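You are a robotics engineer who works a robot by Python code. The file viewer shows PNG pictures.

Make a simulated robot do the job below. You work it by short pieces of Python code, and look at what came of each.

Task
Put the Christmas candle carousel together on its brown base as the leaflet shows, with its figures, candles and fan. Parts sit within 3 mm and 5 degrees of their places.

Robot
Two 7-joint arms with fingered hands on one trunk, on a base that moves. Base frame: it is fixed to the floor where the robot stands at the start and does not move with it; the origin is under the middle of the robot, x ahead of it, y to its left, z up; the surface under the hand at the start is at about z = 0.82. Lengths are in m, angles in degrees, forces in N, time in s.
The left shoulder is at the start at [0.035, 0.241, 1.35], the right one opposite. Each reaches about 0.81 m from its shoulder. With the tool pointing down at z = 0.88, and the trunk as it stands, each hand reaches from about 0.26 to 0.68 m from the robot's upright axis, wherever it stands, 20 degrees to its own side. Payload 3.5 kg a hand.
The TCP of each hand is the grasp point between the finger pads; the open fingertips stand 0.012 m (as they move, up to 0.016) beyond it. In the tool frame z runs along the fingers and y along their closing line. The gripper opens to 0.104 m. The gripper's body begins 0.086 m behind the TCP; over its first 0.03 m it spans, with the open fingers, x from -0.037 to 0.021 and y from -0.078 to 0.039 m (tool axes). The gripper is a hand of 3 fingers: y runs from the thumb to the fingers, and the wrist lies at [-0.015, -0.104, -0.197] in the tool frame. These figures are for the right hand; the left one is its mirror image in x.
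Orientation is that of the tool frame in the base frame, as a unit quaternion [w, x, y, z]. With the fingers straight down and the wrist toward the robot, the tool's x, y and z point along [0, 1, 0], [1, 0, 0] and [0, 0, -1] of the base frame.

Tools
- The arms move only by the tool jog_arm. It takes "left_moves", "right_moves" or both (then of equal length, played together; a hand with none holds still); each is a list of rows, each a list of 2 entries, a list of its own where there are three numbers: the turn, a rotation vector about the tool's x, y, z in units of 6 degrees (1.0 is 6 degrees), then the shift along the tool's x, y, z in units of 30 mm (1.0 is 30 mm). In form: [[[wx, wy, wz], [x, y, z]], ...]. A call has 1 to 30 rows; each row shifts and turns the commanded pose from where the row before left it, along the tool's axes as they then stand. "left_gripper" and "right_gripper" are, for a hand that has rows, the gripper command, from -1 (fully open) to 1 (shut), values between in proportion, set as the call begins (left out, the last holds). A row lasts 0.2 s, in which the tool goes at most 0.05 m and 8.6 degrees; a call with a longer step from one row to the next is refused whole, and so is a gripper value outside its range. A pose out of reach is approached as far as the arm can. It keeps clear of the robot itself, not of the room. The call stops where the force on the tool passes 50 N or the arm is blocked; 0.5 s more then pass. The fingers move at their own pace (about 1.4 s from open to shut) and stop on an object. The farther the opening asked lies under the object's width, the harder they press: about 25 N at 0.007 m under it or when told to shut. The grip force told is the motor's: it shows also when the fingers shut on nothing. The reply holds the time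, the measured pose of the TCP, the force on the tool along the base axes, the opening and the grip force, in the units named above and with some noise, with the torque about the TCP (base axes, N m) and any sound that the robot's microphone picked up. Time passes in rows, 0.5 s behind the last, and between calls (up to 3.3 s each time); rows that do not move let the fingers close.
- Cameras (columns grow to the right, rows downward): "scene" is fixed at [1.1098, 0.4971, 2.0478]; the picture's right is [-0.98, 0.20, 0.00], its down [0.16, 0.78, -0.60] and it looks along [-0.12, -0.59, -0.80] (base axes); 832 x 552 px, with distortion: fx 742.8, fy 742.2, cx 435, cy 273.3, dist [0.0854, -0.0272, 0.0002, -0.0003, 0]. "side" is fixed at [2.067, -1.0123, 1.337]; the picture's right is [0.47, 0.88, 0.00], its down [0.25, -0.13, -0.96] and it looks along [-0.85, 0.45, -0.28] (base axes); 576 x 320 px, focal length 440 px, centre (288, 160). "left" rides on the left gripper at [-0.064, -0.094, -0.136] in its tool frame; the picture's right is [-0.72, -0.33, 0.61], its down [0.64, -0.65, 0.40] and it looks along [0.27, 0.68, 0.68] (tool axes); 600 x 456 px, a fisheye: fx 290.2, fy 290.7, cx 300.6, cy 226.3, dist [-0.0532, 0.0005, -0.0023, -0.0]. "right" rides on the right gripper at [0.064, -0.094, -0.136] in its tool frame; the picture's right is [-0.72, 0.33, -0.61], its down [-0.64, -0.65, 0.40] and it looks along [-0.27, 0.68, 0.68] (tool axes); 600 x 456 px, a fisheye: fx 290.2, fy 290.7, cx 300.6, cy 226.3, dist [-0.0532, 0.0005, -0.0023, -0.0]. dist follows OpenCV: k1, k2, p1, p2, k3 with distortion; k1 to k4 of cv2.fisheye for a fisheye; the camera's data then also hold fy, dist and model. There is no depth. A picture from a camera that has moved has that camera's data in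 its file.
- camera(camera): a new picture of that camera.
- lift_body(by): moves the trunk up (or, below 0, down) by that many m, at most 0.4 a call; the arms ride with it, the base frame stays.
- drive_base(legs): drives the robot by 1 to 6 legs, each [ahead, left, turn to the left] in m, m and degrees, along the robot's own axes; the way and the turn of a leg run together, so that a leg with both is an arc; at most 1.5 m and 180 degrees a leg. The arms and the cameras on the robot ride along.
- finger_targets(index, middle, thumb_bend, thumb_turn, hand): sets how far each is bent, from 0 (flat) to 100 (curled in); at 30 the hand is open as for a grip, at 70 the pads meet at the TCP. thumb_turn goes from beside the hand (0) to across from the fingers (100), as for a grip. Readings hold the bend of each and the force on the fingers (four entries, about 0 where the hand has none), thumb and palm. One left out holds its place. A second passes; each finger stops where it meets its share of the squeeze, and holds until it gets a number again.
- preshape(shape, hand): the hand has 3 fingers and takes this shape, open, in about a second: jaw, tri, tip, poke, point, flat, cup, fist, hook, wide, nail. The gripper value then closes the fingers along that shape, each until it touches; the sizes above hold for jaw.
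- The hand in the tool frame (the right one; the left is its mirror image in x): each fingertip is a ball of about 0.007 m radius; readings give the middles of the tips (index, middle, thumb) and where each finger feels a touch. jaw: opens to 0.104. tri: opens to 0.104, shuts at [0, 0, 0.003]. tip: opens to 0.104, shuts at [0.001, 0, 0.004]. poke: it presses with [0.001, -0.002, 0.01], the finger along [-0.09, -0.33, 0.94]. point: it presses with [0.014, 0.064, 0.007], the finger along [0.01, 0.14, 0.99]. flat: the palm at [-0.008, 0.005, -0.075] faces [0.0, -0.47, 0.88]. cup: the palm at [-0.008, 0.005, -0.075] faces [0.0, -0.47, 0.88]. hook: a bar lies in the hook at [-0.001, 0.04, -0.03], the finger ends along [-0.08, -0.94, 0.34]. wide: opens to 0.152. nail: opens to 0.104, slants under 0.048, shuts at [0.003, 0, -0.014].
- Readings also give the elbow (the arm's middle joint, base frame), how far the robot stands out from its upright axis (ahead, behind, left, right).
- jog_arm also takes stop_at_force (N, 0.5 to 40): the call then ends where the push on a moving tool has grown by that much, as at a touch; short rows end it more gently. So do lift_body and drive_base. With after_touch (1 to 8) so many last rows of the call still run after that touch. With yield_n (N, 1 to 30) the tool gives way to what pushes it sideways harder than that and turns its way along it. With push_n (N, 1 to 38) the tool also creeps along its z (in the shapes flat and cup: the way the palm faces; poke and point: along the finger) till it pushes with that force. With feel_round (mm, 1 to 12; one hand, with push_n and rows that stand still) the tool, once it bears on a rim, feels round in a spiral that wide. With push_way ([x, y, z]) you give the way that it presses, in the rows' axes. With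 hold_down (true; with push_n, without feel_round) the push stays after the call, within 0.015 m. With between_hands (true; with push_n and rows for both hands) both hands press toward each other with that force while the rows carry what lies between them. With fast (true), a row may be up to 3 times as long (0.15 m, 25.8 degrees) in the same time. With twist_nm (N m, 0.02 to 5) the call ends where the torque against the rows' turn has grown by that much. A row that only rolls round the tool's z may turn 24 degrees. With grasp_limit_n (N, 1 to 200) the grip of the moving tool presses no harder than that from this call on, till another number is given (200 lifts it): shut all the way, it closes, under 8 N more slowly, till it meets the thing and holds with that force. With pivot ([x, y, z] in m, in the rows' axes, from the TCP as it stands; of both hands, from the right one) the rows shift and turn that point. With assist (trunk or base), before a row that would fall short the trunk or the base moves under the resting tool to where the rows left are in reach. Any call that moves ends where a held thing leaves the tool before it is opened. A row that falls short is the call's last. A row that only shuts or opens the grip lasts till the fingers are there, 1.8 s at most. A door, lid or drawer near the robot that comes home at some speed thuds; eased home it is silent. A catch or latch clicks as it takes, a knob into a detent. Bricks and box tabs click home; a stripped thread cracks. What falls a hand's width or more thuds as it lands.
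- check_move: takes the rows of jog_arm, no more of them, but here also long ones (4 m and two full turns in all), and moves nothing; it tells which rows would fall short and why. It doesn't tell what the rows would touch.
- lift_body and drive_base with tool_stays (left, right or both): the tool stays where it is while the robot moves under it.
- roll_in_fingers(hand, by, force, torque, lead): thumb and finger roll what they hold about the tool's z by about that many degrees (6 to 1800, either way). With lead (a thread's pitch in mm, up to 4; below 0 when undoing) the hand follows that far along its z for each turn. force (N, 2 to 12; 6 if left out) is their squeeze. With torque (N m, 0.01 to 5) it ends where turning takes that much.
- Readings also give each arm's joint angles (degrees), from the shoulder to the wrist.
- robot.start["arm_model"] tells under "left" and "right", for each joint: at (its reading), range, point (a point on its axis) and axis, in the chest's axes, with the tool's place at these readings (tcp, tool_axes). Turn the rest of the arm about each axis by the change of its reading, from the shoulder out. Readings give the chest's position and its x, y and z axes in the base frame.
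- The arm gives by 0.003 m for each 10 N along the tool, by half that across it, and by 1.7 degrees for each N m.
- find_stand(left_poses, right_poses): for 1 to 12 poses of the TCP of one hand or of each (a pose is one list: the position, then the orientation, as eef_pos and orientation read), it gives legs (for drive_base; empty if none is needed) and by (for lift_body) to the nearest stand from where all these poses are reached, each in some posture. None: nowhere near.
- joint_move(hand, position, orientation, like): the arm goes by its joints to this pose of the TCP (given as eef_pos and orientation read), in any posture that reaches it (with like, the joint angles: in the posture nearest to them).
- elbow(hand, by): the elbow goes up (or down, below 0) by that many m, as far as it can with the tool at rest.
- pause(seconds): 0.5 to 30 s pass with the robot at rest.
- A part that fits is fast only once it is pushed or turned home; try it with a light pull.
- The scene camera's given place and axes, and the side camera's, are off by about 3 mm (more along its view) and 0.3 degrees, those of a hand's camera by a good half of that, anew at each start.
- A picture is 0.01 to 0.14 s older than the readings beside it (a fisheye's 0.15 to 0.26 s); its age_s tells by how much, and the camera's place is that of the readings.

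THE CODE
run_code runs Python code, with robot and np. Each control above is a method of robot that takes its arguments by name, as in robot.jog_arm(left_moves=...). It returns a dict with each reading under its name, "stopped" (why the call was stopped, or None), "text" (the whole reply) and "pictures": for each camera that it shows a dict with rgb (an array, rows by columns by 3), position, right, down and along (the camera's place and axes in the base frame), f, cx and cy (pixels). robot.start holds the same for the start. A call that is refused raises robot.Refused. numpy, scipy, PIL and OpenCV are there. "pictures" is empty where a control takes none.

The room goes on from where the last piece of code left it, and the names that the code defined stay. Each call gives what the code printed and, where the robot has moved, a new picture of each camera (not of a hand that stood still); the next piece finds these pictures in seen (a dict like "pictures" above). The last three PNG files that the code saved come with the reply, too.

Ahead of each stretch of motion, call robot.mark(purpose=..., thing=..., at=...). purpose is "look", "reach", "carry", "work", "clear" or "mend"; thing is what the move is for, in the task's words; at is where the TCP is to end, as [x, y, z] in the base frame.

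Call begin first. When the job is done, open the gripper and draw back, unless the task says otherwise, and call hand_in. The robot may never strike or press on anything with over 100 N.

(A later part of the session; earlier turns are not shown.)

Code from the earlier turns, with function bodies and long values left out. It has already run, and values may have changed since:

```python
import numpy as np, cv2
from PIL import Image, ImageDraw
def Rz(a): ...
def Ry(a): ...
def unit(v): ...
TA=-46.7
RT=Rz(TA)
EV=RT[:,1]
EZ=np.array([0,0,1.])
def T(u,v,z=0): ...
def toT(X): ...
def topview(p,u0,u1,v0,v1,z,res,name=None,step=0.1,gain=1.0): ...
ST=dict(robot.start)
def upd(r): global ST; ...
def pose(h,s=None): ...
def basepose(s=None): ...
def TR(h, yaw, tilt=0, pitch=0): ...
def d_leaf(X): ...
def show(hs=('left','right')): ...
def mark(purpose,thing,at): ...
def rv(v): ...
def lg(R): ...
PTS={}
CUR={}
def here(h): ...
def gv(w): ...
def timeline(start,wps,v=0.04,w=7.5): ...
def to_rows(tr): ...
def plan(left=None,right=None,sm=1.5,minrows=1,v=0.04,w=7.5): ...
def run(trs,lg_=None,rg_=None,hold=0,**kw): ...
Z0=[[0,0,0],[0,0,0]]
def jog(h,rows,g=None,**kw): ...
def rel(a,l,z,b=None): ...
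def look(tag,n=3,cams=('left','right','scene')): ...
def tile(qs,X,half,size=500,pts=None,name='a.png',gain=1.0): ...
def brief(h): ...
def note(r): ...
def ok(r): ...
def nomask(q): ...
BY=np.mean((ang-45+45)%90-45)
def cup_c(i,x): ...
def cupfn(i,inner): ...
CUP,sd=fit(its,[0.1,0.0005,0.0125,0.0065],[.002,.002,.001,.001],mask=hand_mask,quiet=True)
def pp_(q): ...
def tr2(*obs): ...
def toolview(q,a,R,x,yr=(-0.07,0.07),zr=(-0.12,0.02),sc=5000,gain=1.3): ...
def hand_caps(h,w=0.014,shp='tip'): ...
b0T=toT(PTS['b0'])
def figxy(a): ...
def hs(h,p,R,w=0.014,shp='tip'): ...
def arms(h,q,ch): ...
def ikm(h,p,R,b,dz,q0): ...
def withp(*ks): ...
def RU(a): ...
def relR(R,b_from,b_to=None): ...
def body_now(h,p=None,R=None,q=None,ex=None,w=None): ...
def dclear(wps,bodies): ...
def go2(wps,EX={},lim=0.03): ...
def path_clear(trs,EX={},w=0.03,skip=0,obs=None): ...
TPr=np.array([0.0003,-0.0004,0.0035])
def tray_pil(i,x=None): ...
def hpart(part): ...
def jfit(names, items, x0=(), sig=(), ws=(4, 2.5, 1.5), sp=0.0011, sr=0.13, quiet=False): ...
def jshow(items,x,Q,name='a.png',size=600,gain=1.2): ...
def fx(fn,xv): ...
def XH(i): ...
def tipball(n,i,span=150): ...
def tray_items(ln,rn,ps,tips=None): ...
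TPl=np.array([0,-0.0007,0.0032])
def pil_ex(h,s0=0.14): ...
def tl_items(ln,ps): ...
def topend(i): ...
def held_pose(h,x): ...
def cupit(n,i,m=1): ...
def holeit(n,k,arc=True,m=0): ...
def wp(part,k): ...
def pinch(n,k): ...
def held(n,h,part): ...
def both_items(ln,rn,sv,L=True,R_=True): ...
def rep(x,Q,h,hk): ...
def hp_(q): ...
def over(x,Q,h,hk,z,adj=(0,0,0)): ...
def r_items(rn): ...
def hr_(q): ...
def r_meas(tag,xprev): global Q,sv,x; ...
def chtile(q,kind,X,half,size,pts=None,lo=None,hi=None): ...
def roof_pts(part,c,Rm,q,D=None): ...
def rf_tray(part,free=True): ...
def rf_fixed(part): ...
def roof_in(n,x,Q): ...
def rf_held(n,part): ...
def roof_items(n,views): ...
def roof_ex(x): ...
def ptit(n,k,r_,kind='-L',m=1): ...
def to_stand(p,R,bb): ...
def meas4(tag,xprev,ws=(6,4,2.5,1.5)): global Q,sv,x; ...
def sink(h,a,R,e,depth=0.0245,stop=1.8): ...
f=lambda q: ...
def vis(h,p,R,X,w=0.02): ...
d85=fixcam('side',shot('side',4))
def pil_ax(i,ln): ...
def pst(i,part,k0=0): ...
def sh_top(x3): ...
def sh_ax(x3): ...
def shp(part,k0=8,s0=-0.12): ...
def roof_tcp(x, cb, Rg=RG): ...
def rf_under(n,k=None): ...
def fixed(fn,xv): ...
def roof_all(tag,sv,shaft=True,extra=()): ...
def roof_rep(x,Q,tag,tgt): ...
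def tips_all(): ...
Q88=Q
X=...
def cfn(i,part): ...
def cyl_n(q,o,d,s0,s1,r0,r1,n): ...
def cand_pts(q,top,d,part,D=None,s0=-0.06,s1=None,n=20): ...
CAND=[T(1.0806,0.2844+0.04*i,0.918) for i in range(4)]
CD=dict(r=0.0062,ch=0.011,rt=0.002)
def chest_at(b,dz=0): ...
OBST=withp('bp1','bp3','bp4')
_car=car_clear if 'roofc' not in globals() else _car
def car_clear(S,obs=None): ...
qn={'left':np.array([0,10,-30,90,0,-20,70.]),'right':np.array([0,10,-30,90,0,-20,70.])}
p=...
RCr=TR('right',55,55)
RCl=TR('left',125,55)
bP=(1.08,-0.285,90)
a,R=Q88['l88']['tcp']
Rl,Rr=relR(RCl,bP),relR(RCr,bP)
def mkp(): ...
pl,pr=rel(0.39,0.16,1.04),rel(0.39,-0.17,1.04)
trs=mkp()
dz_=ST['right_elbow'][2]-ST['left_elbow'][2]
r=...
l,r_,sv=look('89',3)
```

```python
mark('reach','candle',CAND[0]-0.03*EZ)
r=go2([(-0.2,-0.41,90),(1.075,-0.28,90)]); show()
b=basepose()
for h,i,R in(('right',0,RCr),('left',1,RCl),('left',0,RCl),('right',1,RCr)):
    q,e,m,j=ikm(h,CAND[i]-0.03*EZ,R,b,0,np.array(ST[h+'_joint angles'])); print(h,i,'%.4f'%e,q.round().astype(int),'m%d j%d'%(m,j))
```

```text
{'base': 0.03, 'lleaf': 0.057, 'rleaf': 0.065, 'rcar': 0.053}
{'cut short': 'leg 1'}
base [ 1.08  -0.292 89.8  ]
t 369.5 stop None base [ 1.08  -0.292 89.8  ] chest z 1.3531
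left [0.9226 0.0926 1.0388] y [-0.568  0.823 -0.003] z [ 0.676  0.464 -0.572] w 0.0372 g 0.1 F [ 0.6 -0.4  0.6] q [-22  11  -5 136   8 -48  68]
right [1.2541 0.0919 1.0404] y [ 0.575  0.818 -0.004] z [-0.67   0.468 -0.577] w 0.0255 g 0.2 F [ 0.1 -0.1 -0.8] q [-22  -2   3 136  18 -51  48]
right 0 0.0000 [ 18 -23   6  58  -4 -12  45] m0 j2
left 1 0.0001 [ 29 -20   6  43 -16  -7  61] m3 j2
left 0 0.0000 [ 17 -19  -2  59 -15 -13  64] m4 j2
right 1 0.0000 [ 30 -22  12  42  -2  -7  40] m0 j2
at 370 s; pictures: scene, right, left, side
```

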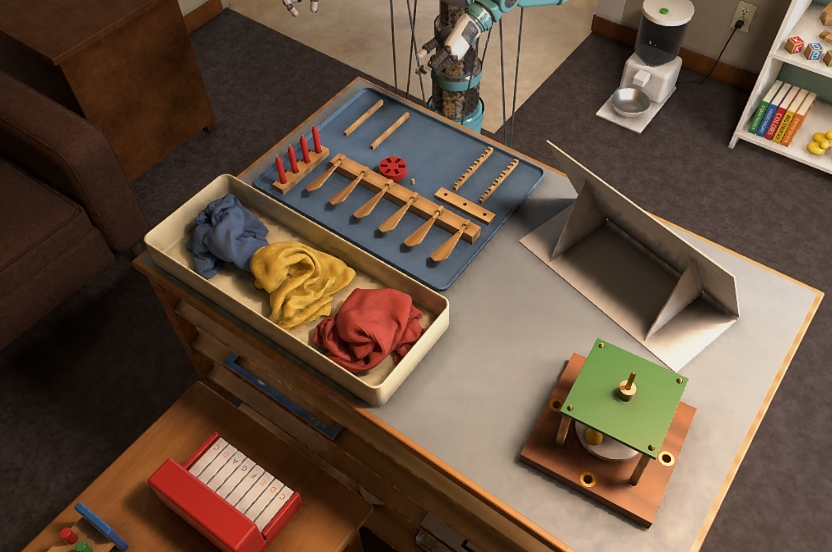

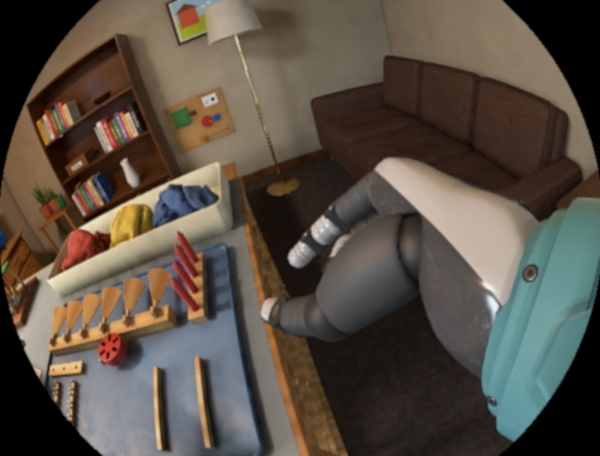

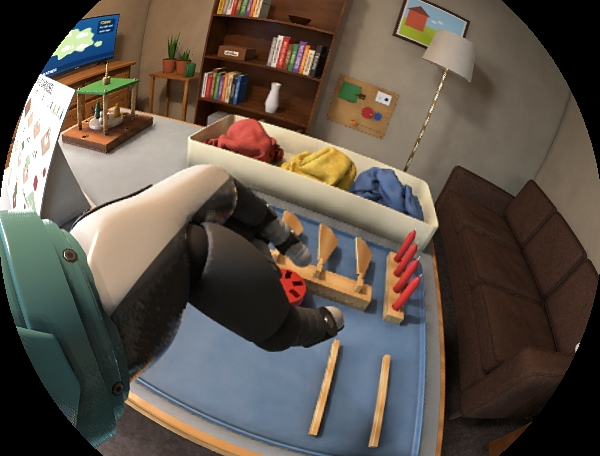

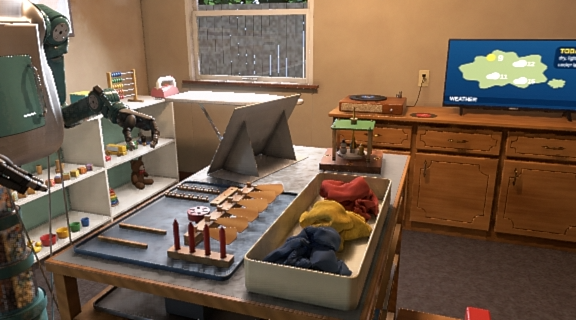

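```python
r=upd(robot.lift_body(by=-0.08)); CUR.clear(); note(r); ok(r); show()
RCr=TR('right',65,55); RCl=TR('left',115,55); GH=0.03
gR=CAND[0]-GH*EZ-RCr@TPr; zh=unit(RCr[:,2]*[1,1,0])
trs=plan(right=[(gR-zh*0.05+0.015*EZ,RCr),(gR-zh*0.015,RCr,0.02),(gR,RCr,0.008)],left=[(T(0.93,0.15,0.965),RCl,0.015)]); path_clear(trs,{},0.026)
r=run(trs,gv(0.029),None,hold=2); ok(r); brief('right')
l,r_,s=look('90',3)
def cfix(i,part,**kw): return lambda x,q,Q:cand_pts(q,CAND[i],EZ,part,**kw)
def rack_edges(q):
    return None
its=[]
for i in range(4): its+=[('l90','RG',cfix(i,'body',s0=-0.072),1),('l90','RG',cfix(i,'cone'),1),('l90','RG',cfix(i,'tip'),1),('r90','RG',cfix(i,'body',s0=-0.072),1),('r90','RG',cfix(i,'cone'),1),('r90','RG',cfix(i,'tip'),1)]
its+=[('l90','B',tipball('r90',0),0,0.7),('l90','B',tipball('r90',2),0,0.7)]
x,Q=jfit(['l90','r90'],its,ws=(5,3,2,1.5)); jshow(its,x,Q,size=750)
a,R=Q['r90']['tcp']; print('pinch - target',((a+R@TPr-CAND[0]+GH*EZ)@RT).round(4))
```

```text
t 371.1 stop None base [ 1.081 -0.292 89.8  ] chest z 1.2726
left [0.9234 0.0921 0.9617] y [-0.568  0.823 -0.003] z [ 0.676  0.464 -0.572] w 0.0372 g 0.0 F [0.3 0.  0.4] q [-23   2  -1 138  14 -49  54]
right [1.2541 0.091  0.9597] y [0.575 0.818 0.001] z [-0.669  0.471 -0.575] w 0.0255 g 0.0 F [-0.6  0.4  0.8] q [-23  -2   3 138  19 -51  47]
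left ik 0.0000 margin 5 j4 [ -8  11  -1 128  27 -53  52] table:132 table:132 table:132 table:133 table:133 table:133 table:134 table:134 table:134 table:135 table:135 table:135
right ik 0.0000 margin 6 j4 [ 17 -15  -7  81   8 -35  43] table:139 table:134 table:120 table:108 table:98 table:88 table:79 table:70 table:63 table:60 table:60 table:60
hands 0.156
left miss mm [ 0.   1.  -2.4] deg [-0.2 -0.2  0.3]
right miss mm [ 0.7 -0.2  0.4] deg [ 0.   0.1 -0.1]
right w 0.0255 g 0.0 ff [0.0, 0.1, 0.1, 0.0, 0.1, 0.0] tips [[-0.0001, 0.0227, 0.0053], [-0.0078, -0.0038, -0.0479], [0.0002, -0.0222, 0.0032]] touch None F [ 0.2 -0.1 -0.2]
jfit ['32/40', '14/14', '1/1', '10/40', '4/14', '1/1', '39/40', '14/14', '1/1', '7/40', '7/14', '1/1', '40/40', '13/14', '1/1', '9/40', '7/14', '1/1', '39/40', '14/14', '1/1', '17/40', '9/14', '1/1', '4/12', '9/12']
  l90 [ 0.7 -0.4 -0.7] [0.07 0.06 0.14] sd [0.8 0.3 0.7]
  r90 [ 0.6 -0.  -0.6] [ 0.22  0.15 -0.02] sd [0.2 0.3 0.3]
pinch - target [ 0.0008  0.001  -0.0006]
at 374 s; pictures: scene, right, left, side, a.png
```

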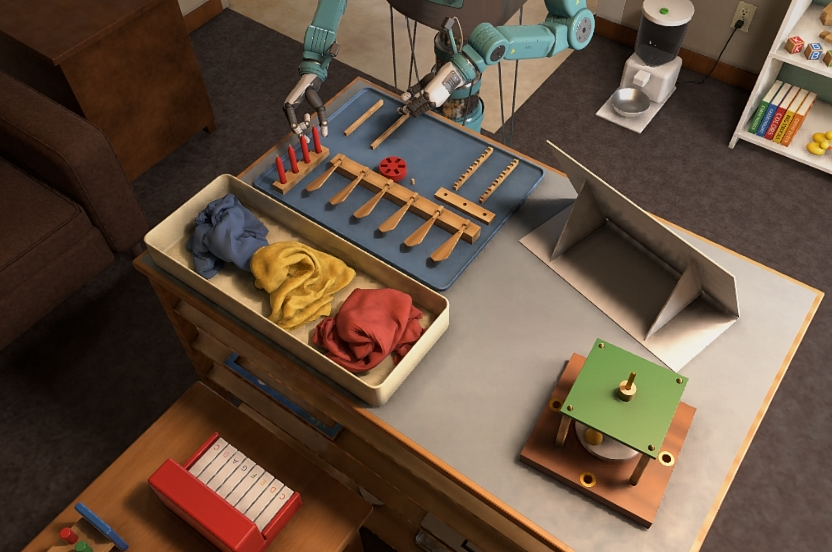

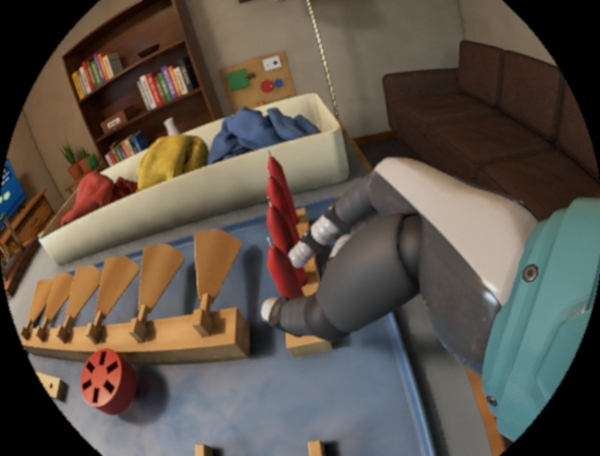

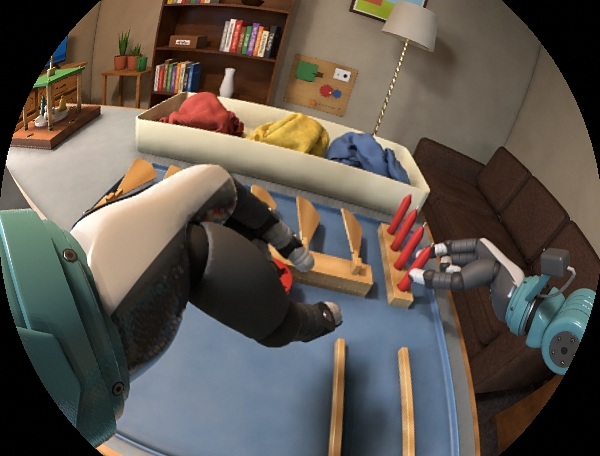

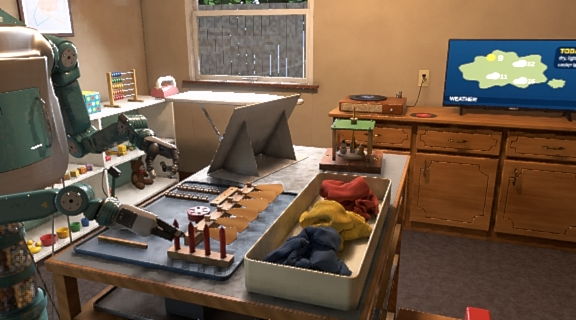

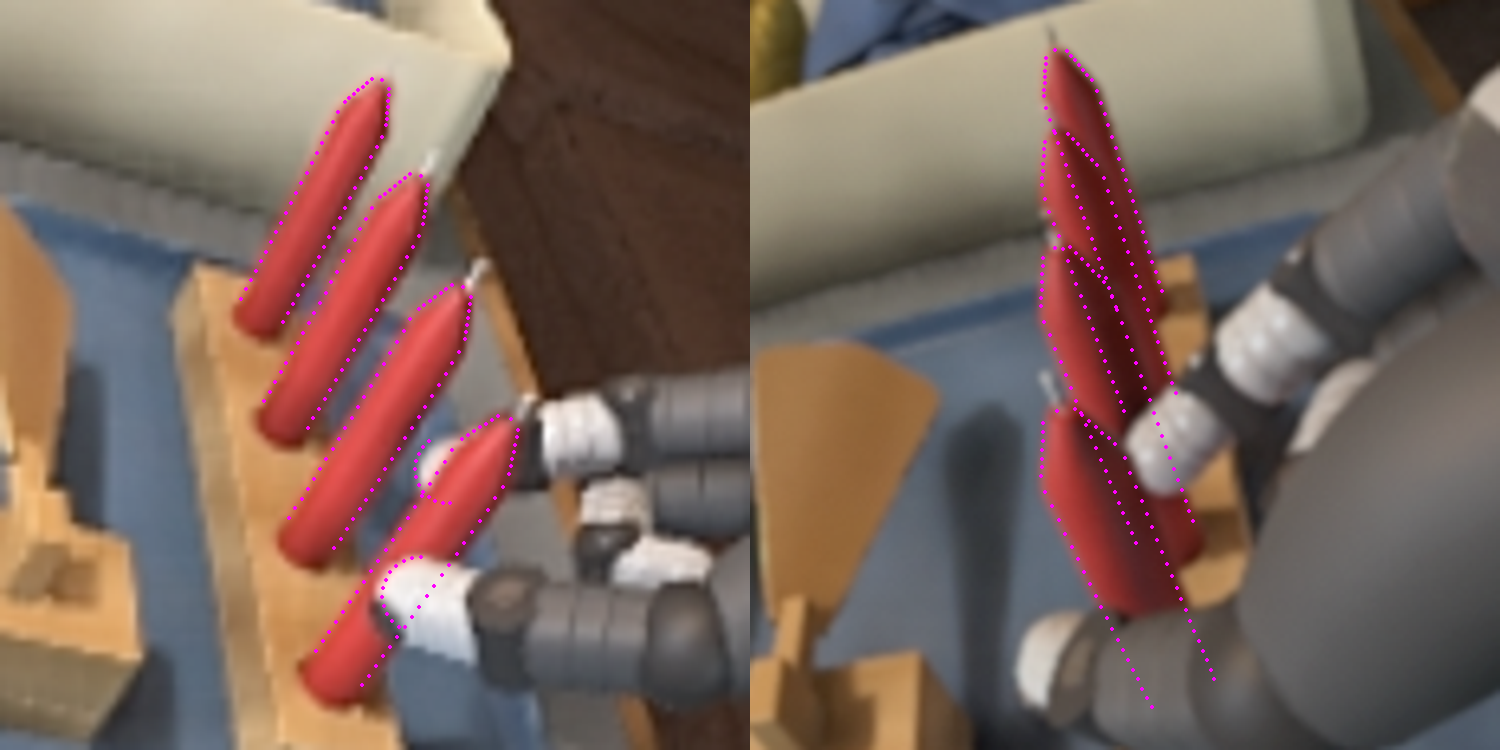

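```python
import inspect,time
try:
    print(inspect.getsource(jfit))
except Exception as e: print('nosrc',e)
import dis
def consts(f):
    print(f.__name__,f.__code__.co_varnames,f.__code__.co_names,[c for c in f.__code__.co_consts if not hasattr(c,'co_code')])
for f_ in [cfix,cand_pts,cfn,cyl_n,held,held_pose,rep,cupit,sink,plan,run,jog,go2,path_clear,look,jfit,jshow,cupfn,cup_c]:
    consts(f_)
print(CAND,CD)
print(CUP)
show()
l,r,s=look('91')
from PIL import Image
Image.fromarray(np.hstack([l['rgb'],r['rgb']]).astype(np.uint8)).resize((1800,684),Image.LANCZOS).save('a.png')
Image.fromarray(s['rgb'].astype(np.uint8)).resize((1664,1104),Image.LANCZOS).save('b.png')
```

```text
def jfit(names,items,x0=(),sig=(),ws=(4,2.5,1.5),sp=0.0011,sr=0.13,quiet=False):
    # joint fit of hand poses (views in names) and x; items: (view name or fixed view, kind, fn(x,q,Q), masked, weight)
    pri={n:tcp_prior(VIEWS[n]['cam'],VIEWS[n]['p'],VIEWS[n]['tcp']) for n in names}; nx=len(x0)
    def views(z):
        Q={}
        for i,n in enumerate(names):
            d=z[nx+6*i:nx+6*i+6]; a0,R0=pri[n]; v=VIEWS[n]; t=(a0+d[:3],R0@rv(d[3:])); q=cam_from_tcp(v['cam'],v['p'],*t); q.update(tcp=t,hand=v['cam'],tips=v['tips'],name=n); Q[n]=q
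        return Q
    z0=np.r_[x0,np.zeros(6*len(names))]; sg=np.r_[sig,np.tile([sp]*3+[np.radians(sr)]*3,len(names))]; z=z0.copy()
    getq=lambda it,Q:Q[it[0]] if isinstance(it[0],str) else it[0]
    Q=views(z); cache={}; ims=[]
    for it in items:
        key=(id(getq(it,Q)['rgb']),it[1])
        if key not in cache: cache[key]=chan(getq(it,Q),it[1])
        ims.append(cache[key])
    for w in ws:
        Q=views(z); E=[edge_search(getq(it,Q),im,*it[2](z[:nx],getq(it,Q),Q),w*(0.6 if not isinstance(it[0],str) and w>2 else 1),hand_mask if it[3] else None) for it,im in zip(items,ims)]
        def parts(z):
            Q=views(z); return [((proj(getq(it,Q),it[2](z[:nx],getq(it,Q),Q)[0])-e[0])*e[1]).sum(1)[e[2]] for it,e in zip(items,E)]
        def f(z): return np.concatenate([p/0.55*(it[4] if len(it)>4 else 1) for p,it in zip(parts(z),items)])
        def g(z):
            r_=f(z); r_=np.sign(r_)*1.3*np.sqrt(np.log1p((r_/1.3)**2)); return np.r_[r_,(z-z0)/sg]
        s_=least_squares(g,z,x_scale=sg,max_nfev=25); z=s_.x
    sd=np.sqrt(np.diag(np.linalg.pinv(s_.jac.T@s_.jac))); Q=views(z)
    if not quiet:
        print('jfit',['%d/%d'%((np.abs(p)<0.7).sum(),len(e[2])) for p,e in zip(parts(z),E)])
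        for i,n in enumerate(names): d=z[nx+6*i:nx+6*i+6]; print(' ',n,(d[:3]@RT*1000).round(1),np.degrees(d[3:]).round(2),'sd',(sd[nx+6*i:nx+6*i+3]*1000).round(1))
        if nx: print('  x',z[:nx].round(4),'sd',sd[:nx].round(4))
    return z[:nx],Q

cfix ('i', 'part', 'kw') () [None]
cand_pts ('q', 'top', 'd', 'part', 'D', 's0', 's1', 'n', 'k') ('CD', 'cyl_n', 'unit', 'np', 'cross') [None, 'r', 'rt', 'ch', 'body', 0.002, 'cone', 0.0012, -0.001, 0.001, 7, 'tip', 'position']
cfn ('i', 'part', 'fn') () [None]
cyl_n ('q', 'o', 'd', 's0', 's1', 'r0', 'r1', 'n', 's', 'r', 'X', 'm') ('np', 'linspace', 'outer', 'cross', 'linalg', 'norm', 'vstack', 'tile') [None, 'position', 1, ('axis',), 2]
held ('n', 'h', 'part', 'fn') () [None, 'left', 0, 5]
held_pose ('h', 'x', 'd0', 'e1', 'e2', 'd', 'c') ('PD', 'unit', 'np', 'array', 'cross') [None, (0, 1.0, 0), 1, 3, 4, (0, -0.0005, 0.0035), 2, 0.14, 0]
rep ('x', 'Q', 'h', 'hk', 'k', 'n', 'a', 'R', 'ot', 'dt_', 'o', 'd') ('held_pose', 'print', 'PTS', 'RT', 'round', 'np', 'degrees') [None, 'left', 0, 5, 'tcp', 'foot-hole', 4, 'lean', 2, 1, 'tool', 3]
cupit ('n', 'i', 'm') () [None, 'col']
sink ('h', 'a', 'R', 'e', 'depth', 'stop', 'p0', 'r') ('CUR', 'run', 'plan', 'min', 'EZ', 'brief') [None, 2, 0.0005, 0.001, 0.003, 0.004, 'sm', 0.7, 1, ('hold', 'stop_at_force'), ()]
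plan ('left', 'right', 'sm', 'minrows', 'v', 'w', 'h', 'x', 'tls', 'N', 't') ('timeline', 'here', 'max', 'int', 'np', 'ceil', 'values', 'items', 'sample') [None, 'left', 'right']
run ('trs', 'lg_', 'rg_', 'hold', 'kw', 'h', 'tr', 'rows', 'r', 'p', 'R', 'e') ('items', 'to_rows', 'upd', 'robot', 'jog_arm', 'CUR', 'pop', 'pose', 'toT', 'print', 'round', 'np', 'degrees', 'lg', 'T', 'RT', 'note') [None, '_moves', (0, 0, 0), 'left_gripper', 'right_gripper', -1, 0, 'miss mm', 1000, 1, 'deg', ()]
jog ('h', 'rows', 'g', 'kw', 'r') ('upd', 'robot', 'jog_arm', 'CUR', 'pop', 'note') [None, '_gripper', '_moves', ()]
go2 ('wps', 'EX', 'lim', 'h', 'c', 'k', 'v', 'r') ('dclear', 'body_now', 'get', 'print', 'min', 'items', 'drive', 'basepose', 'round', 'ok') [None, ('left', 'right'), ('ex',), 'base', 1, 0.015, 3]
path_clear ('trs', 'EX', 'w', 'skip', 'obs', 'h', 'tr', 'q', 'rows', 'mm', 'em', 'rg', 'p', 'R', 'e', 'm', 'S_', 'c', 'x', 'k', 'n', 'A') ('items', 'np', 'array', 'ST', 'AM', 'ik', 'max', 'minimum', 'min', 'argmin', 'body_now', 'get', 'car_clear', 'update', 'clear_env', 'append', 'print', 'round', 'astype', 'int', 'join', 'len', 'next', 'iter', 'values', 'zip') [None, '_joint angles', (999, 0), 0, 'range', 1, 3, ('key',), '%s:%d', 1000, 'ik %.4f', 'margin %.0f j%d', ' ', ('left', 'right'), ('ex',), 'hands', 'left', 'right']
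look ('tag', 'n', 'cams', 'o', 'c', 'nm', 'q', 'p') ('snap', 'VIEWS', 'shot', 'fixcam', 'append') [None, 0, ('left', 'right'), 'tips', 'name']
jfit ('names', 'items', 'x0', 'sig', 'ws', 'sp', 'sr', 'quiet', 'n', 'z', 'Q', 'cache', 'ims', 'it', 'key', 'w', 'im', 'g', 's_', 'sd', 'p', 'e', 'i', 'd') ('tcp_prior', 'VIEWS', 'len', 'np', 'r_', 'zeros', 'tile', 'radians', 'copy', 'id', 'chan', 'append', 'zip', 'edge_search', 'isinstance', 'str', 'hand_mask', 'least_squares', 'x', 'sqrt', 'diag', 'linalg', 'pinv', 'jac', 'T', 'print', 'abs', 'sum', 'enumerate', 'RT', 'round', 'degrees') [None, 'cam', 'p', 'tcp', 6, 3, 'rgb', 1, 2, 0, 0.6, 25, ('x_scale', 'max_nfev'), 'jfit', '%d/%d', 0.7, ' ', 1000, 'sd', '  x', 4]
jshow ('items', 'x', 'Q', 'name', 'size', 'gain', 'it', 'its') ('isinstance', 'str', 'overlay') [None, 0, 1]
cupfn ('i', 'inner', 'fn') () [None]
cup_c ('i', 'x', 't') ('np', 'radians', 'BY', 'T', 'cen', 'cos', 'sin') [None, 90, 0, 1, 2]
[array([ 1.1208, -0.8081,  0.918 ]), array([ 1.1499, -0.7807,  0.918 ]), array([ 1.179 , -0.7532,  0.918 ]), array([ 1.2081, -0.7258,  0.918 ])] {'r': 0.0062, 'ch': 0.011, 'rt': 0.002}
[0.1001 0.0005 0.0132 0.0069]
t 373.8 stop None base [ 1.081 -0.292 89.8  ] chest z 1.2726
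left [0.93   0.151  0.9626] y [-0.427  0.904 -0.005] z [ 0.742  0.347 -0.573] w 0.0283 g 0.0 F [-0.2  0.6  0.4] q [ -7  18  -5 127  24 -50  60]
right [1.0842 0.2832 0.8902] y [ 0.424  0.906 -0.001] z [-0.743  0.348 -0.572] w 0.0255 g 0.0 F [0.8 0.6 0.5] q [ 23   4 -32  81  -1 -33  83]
at 374 s; pictures: a.png, b.png
```

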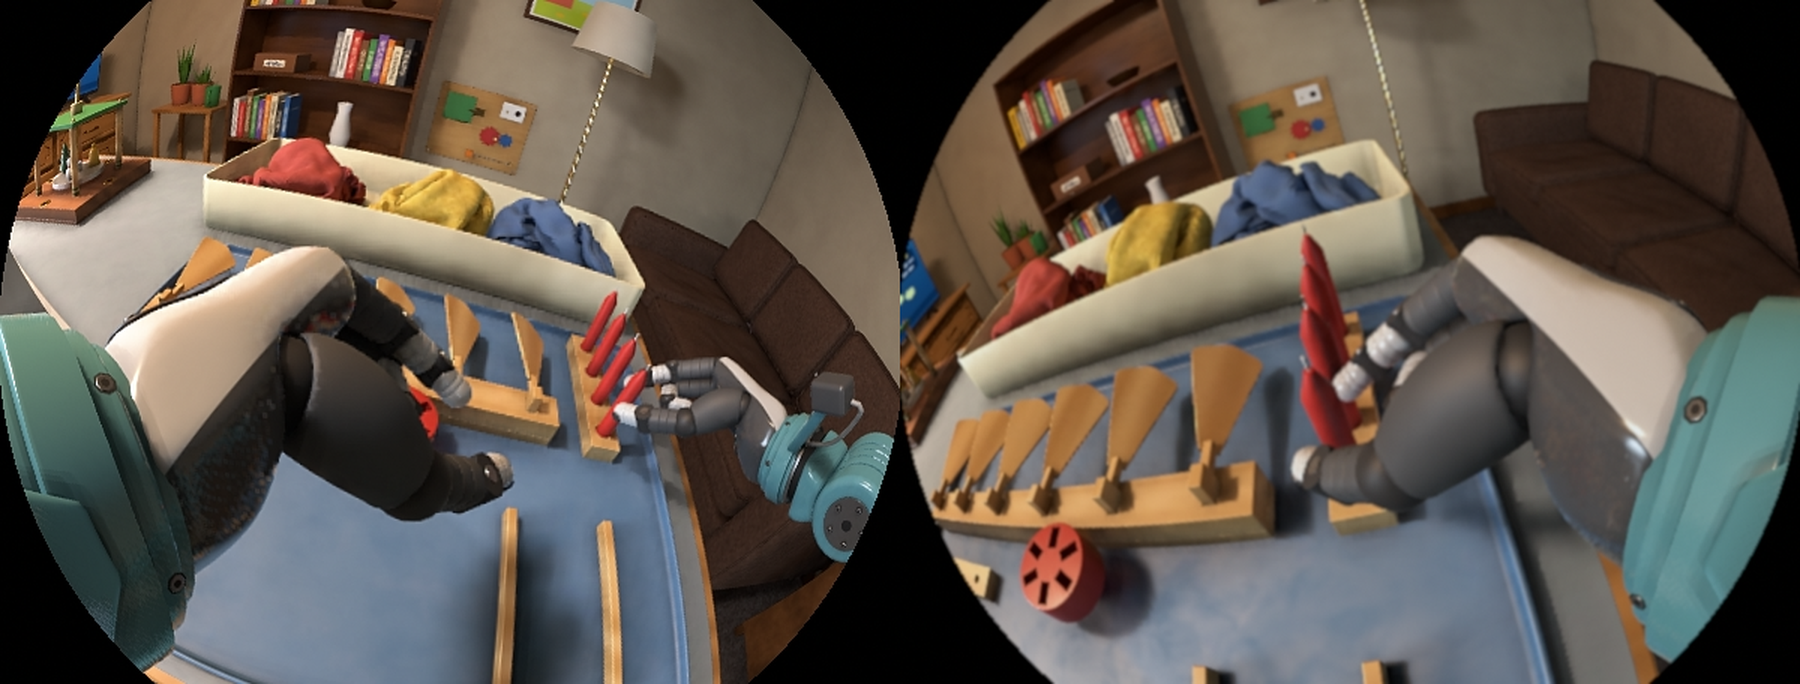

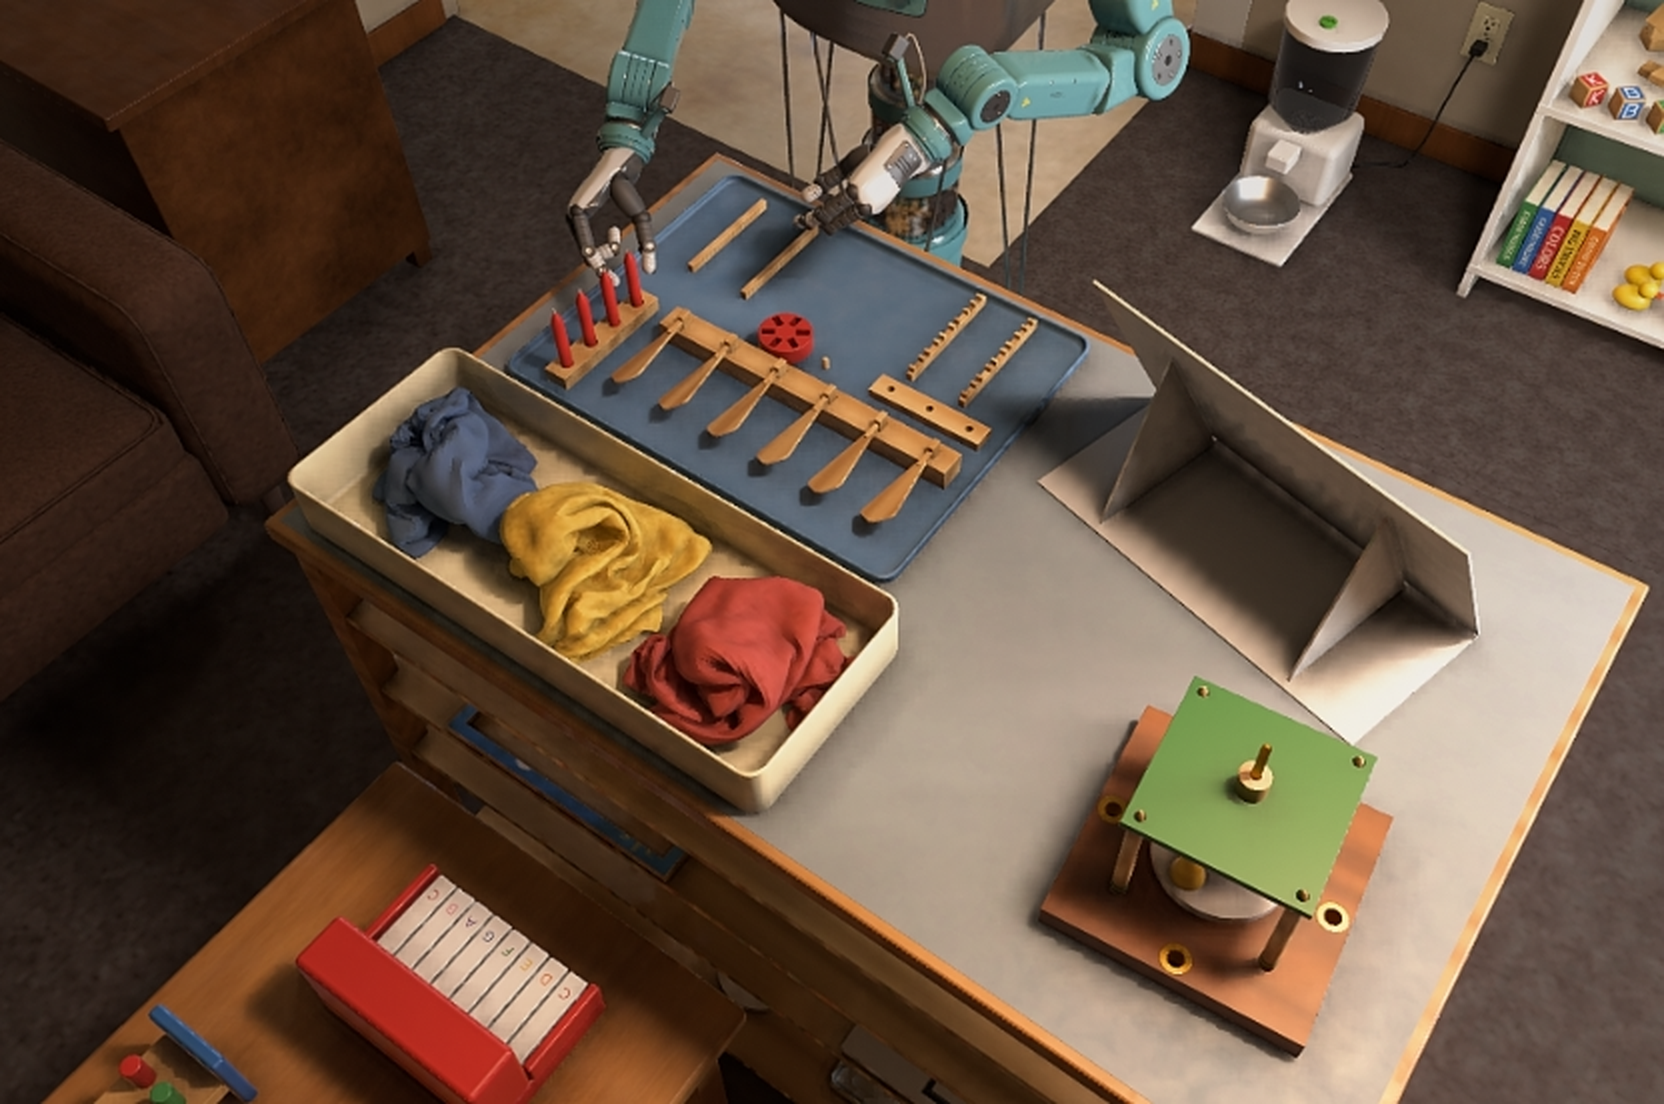

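```python
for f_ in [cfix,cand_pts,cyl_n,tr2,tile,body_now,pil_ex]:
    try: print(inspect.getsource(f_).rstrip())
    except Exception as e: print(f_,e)
print(Z0,gv(0.03),gv(0.0),GH,TPr,TPl)
print(toT(a),R, toT(a+R@TPr))
print({k:(toT(v[0]).round(4)) for k,v in CUR.items()})
brief('right');brief('left')
print(OBST if len(str(OBST))<1500 else type(OBST))
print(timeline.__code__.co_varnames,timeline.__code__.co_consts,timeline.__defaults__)
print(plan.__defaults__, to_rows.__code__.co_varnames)
```

```text
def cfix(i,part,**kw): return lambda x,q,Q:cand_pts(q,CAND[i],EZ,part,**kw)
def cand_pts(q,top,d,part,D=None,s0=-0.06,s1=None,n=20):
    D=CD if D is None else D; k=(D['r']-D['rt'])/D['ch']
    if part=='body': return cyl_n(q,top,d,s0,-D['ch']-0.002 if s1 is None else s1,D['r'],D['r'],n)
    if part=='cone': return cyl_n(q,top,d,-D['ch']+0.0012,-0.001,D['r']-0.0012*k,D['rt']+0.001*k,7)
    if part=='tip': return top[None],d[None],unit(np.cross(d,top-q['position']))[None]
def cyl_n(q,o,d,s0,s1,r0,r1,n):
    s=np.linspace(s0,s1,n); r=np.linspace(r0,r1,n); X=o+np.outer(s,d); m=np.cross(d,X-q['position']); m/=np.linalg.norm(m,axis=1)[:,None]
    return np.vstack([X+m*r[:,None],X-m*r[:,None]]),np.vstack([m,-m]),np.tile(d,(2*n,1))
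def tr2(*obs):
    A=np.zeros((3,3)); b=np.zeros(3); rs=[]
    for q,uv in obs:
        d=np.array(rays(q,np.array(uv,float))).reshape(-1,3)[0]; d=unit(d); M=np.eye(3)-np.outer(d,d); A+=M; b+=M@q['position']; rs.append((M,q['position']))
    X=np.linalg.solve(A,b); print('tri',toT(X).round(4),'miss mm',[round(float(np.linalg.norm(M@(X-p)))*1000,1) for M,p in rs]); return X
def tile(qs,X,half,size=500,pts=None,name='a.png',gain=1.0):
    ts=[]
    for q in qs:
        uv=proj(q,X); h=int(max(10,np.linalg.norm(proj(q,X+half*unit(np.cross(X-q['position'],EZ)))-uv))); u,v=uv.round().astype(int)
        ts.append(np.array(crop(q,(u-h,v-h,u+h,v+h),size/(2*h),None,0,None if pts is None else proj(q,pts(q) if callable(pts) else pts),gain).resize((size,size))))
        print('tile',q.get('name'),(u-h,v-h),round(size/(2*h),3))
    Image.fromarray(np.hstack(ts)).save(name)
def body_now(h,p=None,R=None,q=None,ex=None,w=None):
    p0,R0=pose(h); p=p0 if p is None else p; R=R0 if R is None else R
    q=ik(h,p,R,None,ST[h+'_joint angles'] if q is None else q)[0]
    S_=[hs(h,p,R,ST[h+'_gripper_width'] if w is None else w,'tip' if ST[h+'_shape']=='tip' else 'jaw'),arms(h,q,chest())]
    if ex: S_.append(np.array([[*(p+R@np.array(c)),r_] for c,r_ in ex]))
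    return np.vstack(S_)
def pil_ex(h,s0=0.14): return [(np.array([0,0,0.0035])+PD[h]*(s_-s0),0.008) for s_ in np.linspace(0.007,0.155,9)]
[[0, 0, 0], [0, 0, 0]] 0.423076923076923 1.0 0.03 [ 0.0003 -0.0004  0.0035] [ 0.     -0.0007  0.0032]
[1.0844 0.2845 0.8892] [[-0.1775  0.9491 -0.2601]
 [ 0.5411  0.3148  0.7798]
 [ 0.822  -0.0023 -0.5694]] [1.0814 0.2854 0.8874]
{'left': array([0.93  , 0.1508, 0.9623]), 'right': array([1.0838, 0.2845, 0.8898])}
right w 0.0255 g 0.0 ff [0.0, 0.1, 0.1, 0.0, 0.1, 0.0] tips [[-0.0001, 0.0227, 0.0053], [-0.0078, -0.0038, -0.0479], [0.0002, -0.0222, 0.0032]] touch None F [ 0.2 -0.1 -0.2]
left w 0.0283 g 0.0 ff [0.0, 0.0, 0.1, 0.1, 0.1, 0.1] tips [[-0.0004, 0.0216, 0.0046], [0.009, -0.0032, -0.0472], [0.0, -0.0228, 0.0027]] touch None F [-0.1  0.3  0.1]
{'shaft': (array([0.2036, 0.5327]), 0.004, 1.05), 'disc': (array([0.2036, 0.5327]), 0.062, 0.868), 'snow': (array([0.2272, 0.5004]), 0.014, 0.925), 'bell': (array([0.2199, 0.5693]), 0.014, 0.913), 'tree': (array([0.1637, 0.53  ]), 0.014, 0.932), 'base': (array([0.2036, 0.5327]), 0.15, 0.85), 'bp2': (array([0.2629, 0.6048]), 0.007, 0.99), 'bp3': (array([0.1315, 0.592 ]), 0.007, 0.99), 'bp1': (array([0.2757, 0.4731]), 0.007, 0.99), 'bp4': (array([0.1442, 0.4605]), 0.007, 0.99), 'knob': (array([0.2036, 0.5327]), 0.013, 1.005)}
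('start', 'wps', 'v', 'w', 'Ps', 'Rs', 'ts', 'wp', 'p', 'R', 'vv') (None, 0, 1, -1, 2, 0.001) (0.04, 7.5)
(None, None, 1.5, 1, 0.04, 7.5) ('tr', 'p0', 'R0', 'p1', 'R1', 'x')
at 374 s; pictures: none, as the robot has not moved
```

```python
r=jog('right',[Z0],1.0,grasp_limit_n=12); brief('right')
assert ST['right_gripper_width']>0.008
p,R=here('right')
mark('carry','candle',rel(0.39,-0.16,0.97))
r=run(plan(right=[(p+0.022*EZ,R,0.006),(p+0.05*EZ,R,0.014)],sm=0.7),hold=1); brief('right'); show()
l,r,s=look('92')
X=pose('right')[0]-0.02*EZ
tile([l,r,s],X,0.06,600)
```

```text
right w 0.0072 g 11.5 ff [11.5, 0.0, 0.0, 0.0, 11.4, 0.0] tips [[0.0005, 0.0097, 0.0036], [-0.0077, -0.0029, -0.0529], [0.0001, -0.0133, 0.0021]] touch [[-0.0004, 0.0056, 0.0032], None, [-0.0003, -0.0073, 0.0014]] F [ 0.1 -0.2  0. ]
Traceback (most recent call last):
  File "code182", line 3, in <module>
    assert ST['right_gripper_width']>0.008
           ^^^^^^^^^^^^^^^^^^^^^^^^^^^^^^^
AssertionError
at 375 s; pictures: scene, right, side
```

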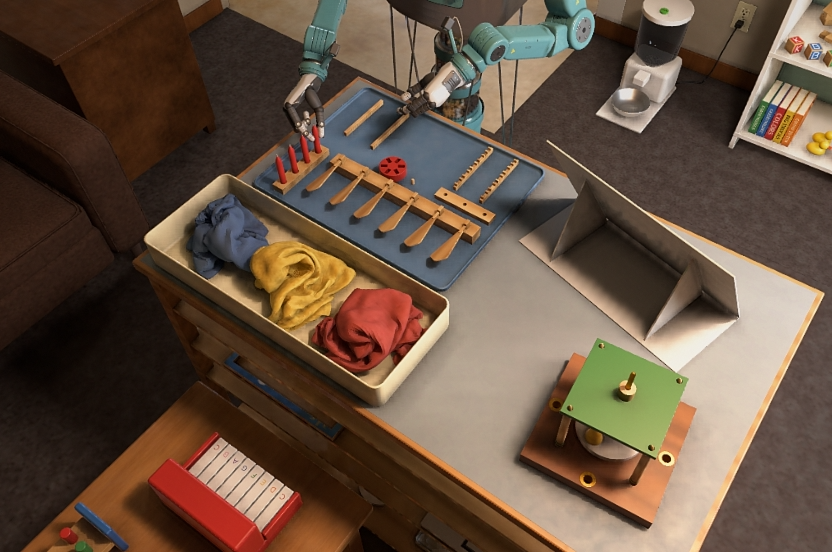

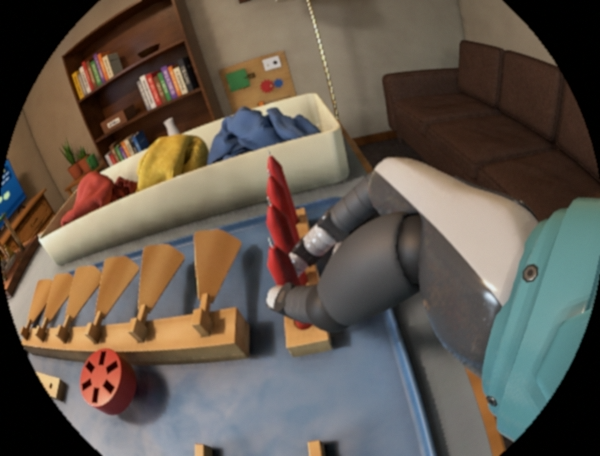

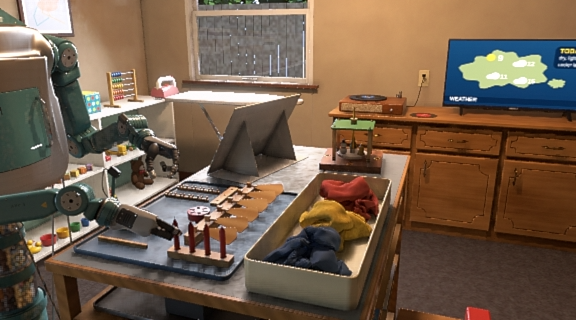

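```python
l,r,s=look('91b')
p,R=here('right')
mark('carry','candle',rel(0.39,-0.16,0.97))
r_=run(plan(right=[(p+0.02*EZ,R,0.006),(p+0.05*EZ,R,0.014)],sm=0.7),hold=1); brief('right'); show()
l2,r2,s2=look('92')
X=pose('right')[0]-0.02*EZ
tile([l,r],X-0.05*EZ,0.06,700,name='a.png')
tile([l2,r2],X,0.06,700,name='b.png')
```

```text
right miss mm [ 0.  -0.6  0.1] deg [-0.1  0.  -0.1]
right w 0.007 g 12.3 ff [11.5, 0.1, 0.0, 0.0, 11.3, 0.0] tips [[0.0005, 0.0097, 0.0036], [-0.0078, -0.0017, -0.0592], [0.0001, -0.0133, 0.0021]] touch [[0.0001, 0.0055, 0.0036], None, [0.0002, -0.0081, 0.0018]] F [-0.5  0.1  0.4]
t 377.2 stop None base [ 1.081 -0.292 89.8  ] chest z 1.2723
left [0.9299 0.1508 0.9624] y [-0.427  0.904 -0.005] z [ 0.742  0.347 -0.573] w 0.0283 g 0.0 F [ 0.3 -0.1  1. ] q [ -7  18  -5 127  24 -50  60]
right [1.084  0.2837 0.9397] y [ 0.426  0.905 -0.002] z [-0.743  0.349 -0.572] w 0.007 g 12.3 F [-0.5  0.1  0.4] q [ 26   8 -36  91   1 -43  87]
tile l91b (np.int64(371), np.int64(232)) 8.14
tile r91b (np.int64(211), np.int64(210)) 3.977
tile l92 (np.int64(387), np.int64(201)) 7.609
tile r92 (np.int64(211), np.int64(210)) 3.977
at 377 s; pictures: scene, right, side, a.png, b.png
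```

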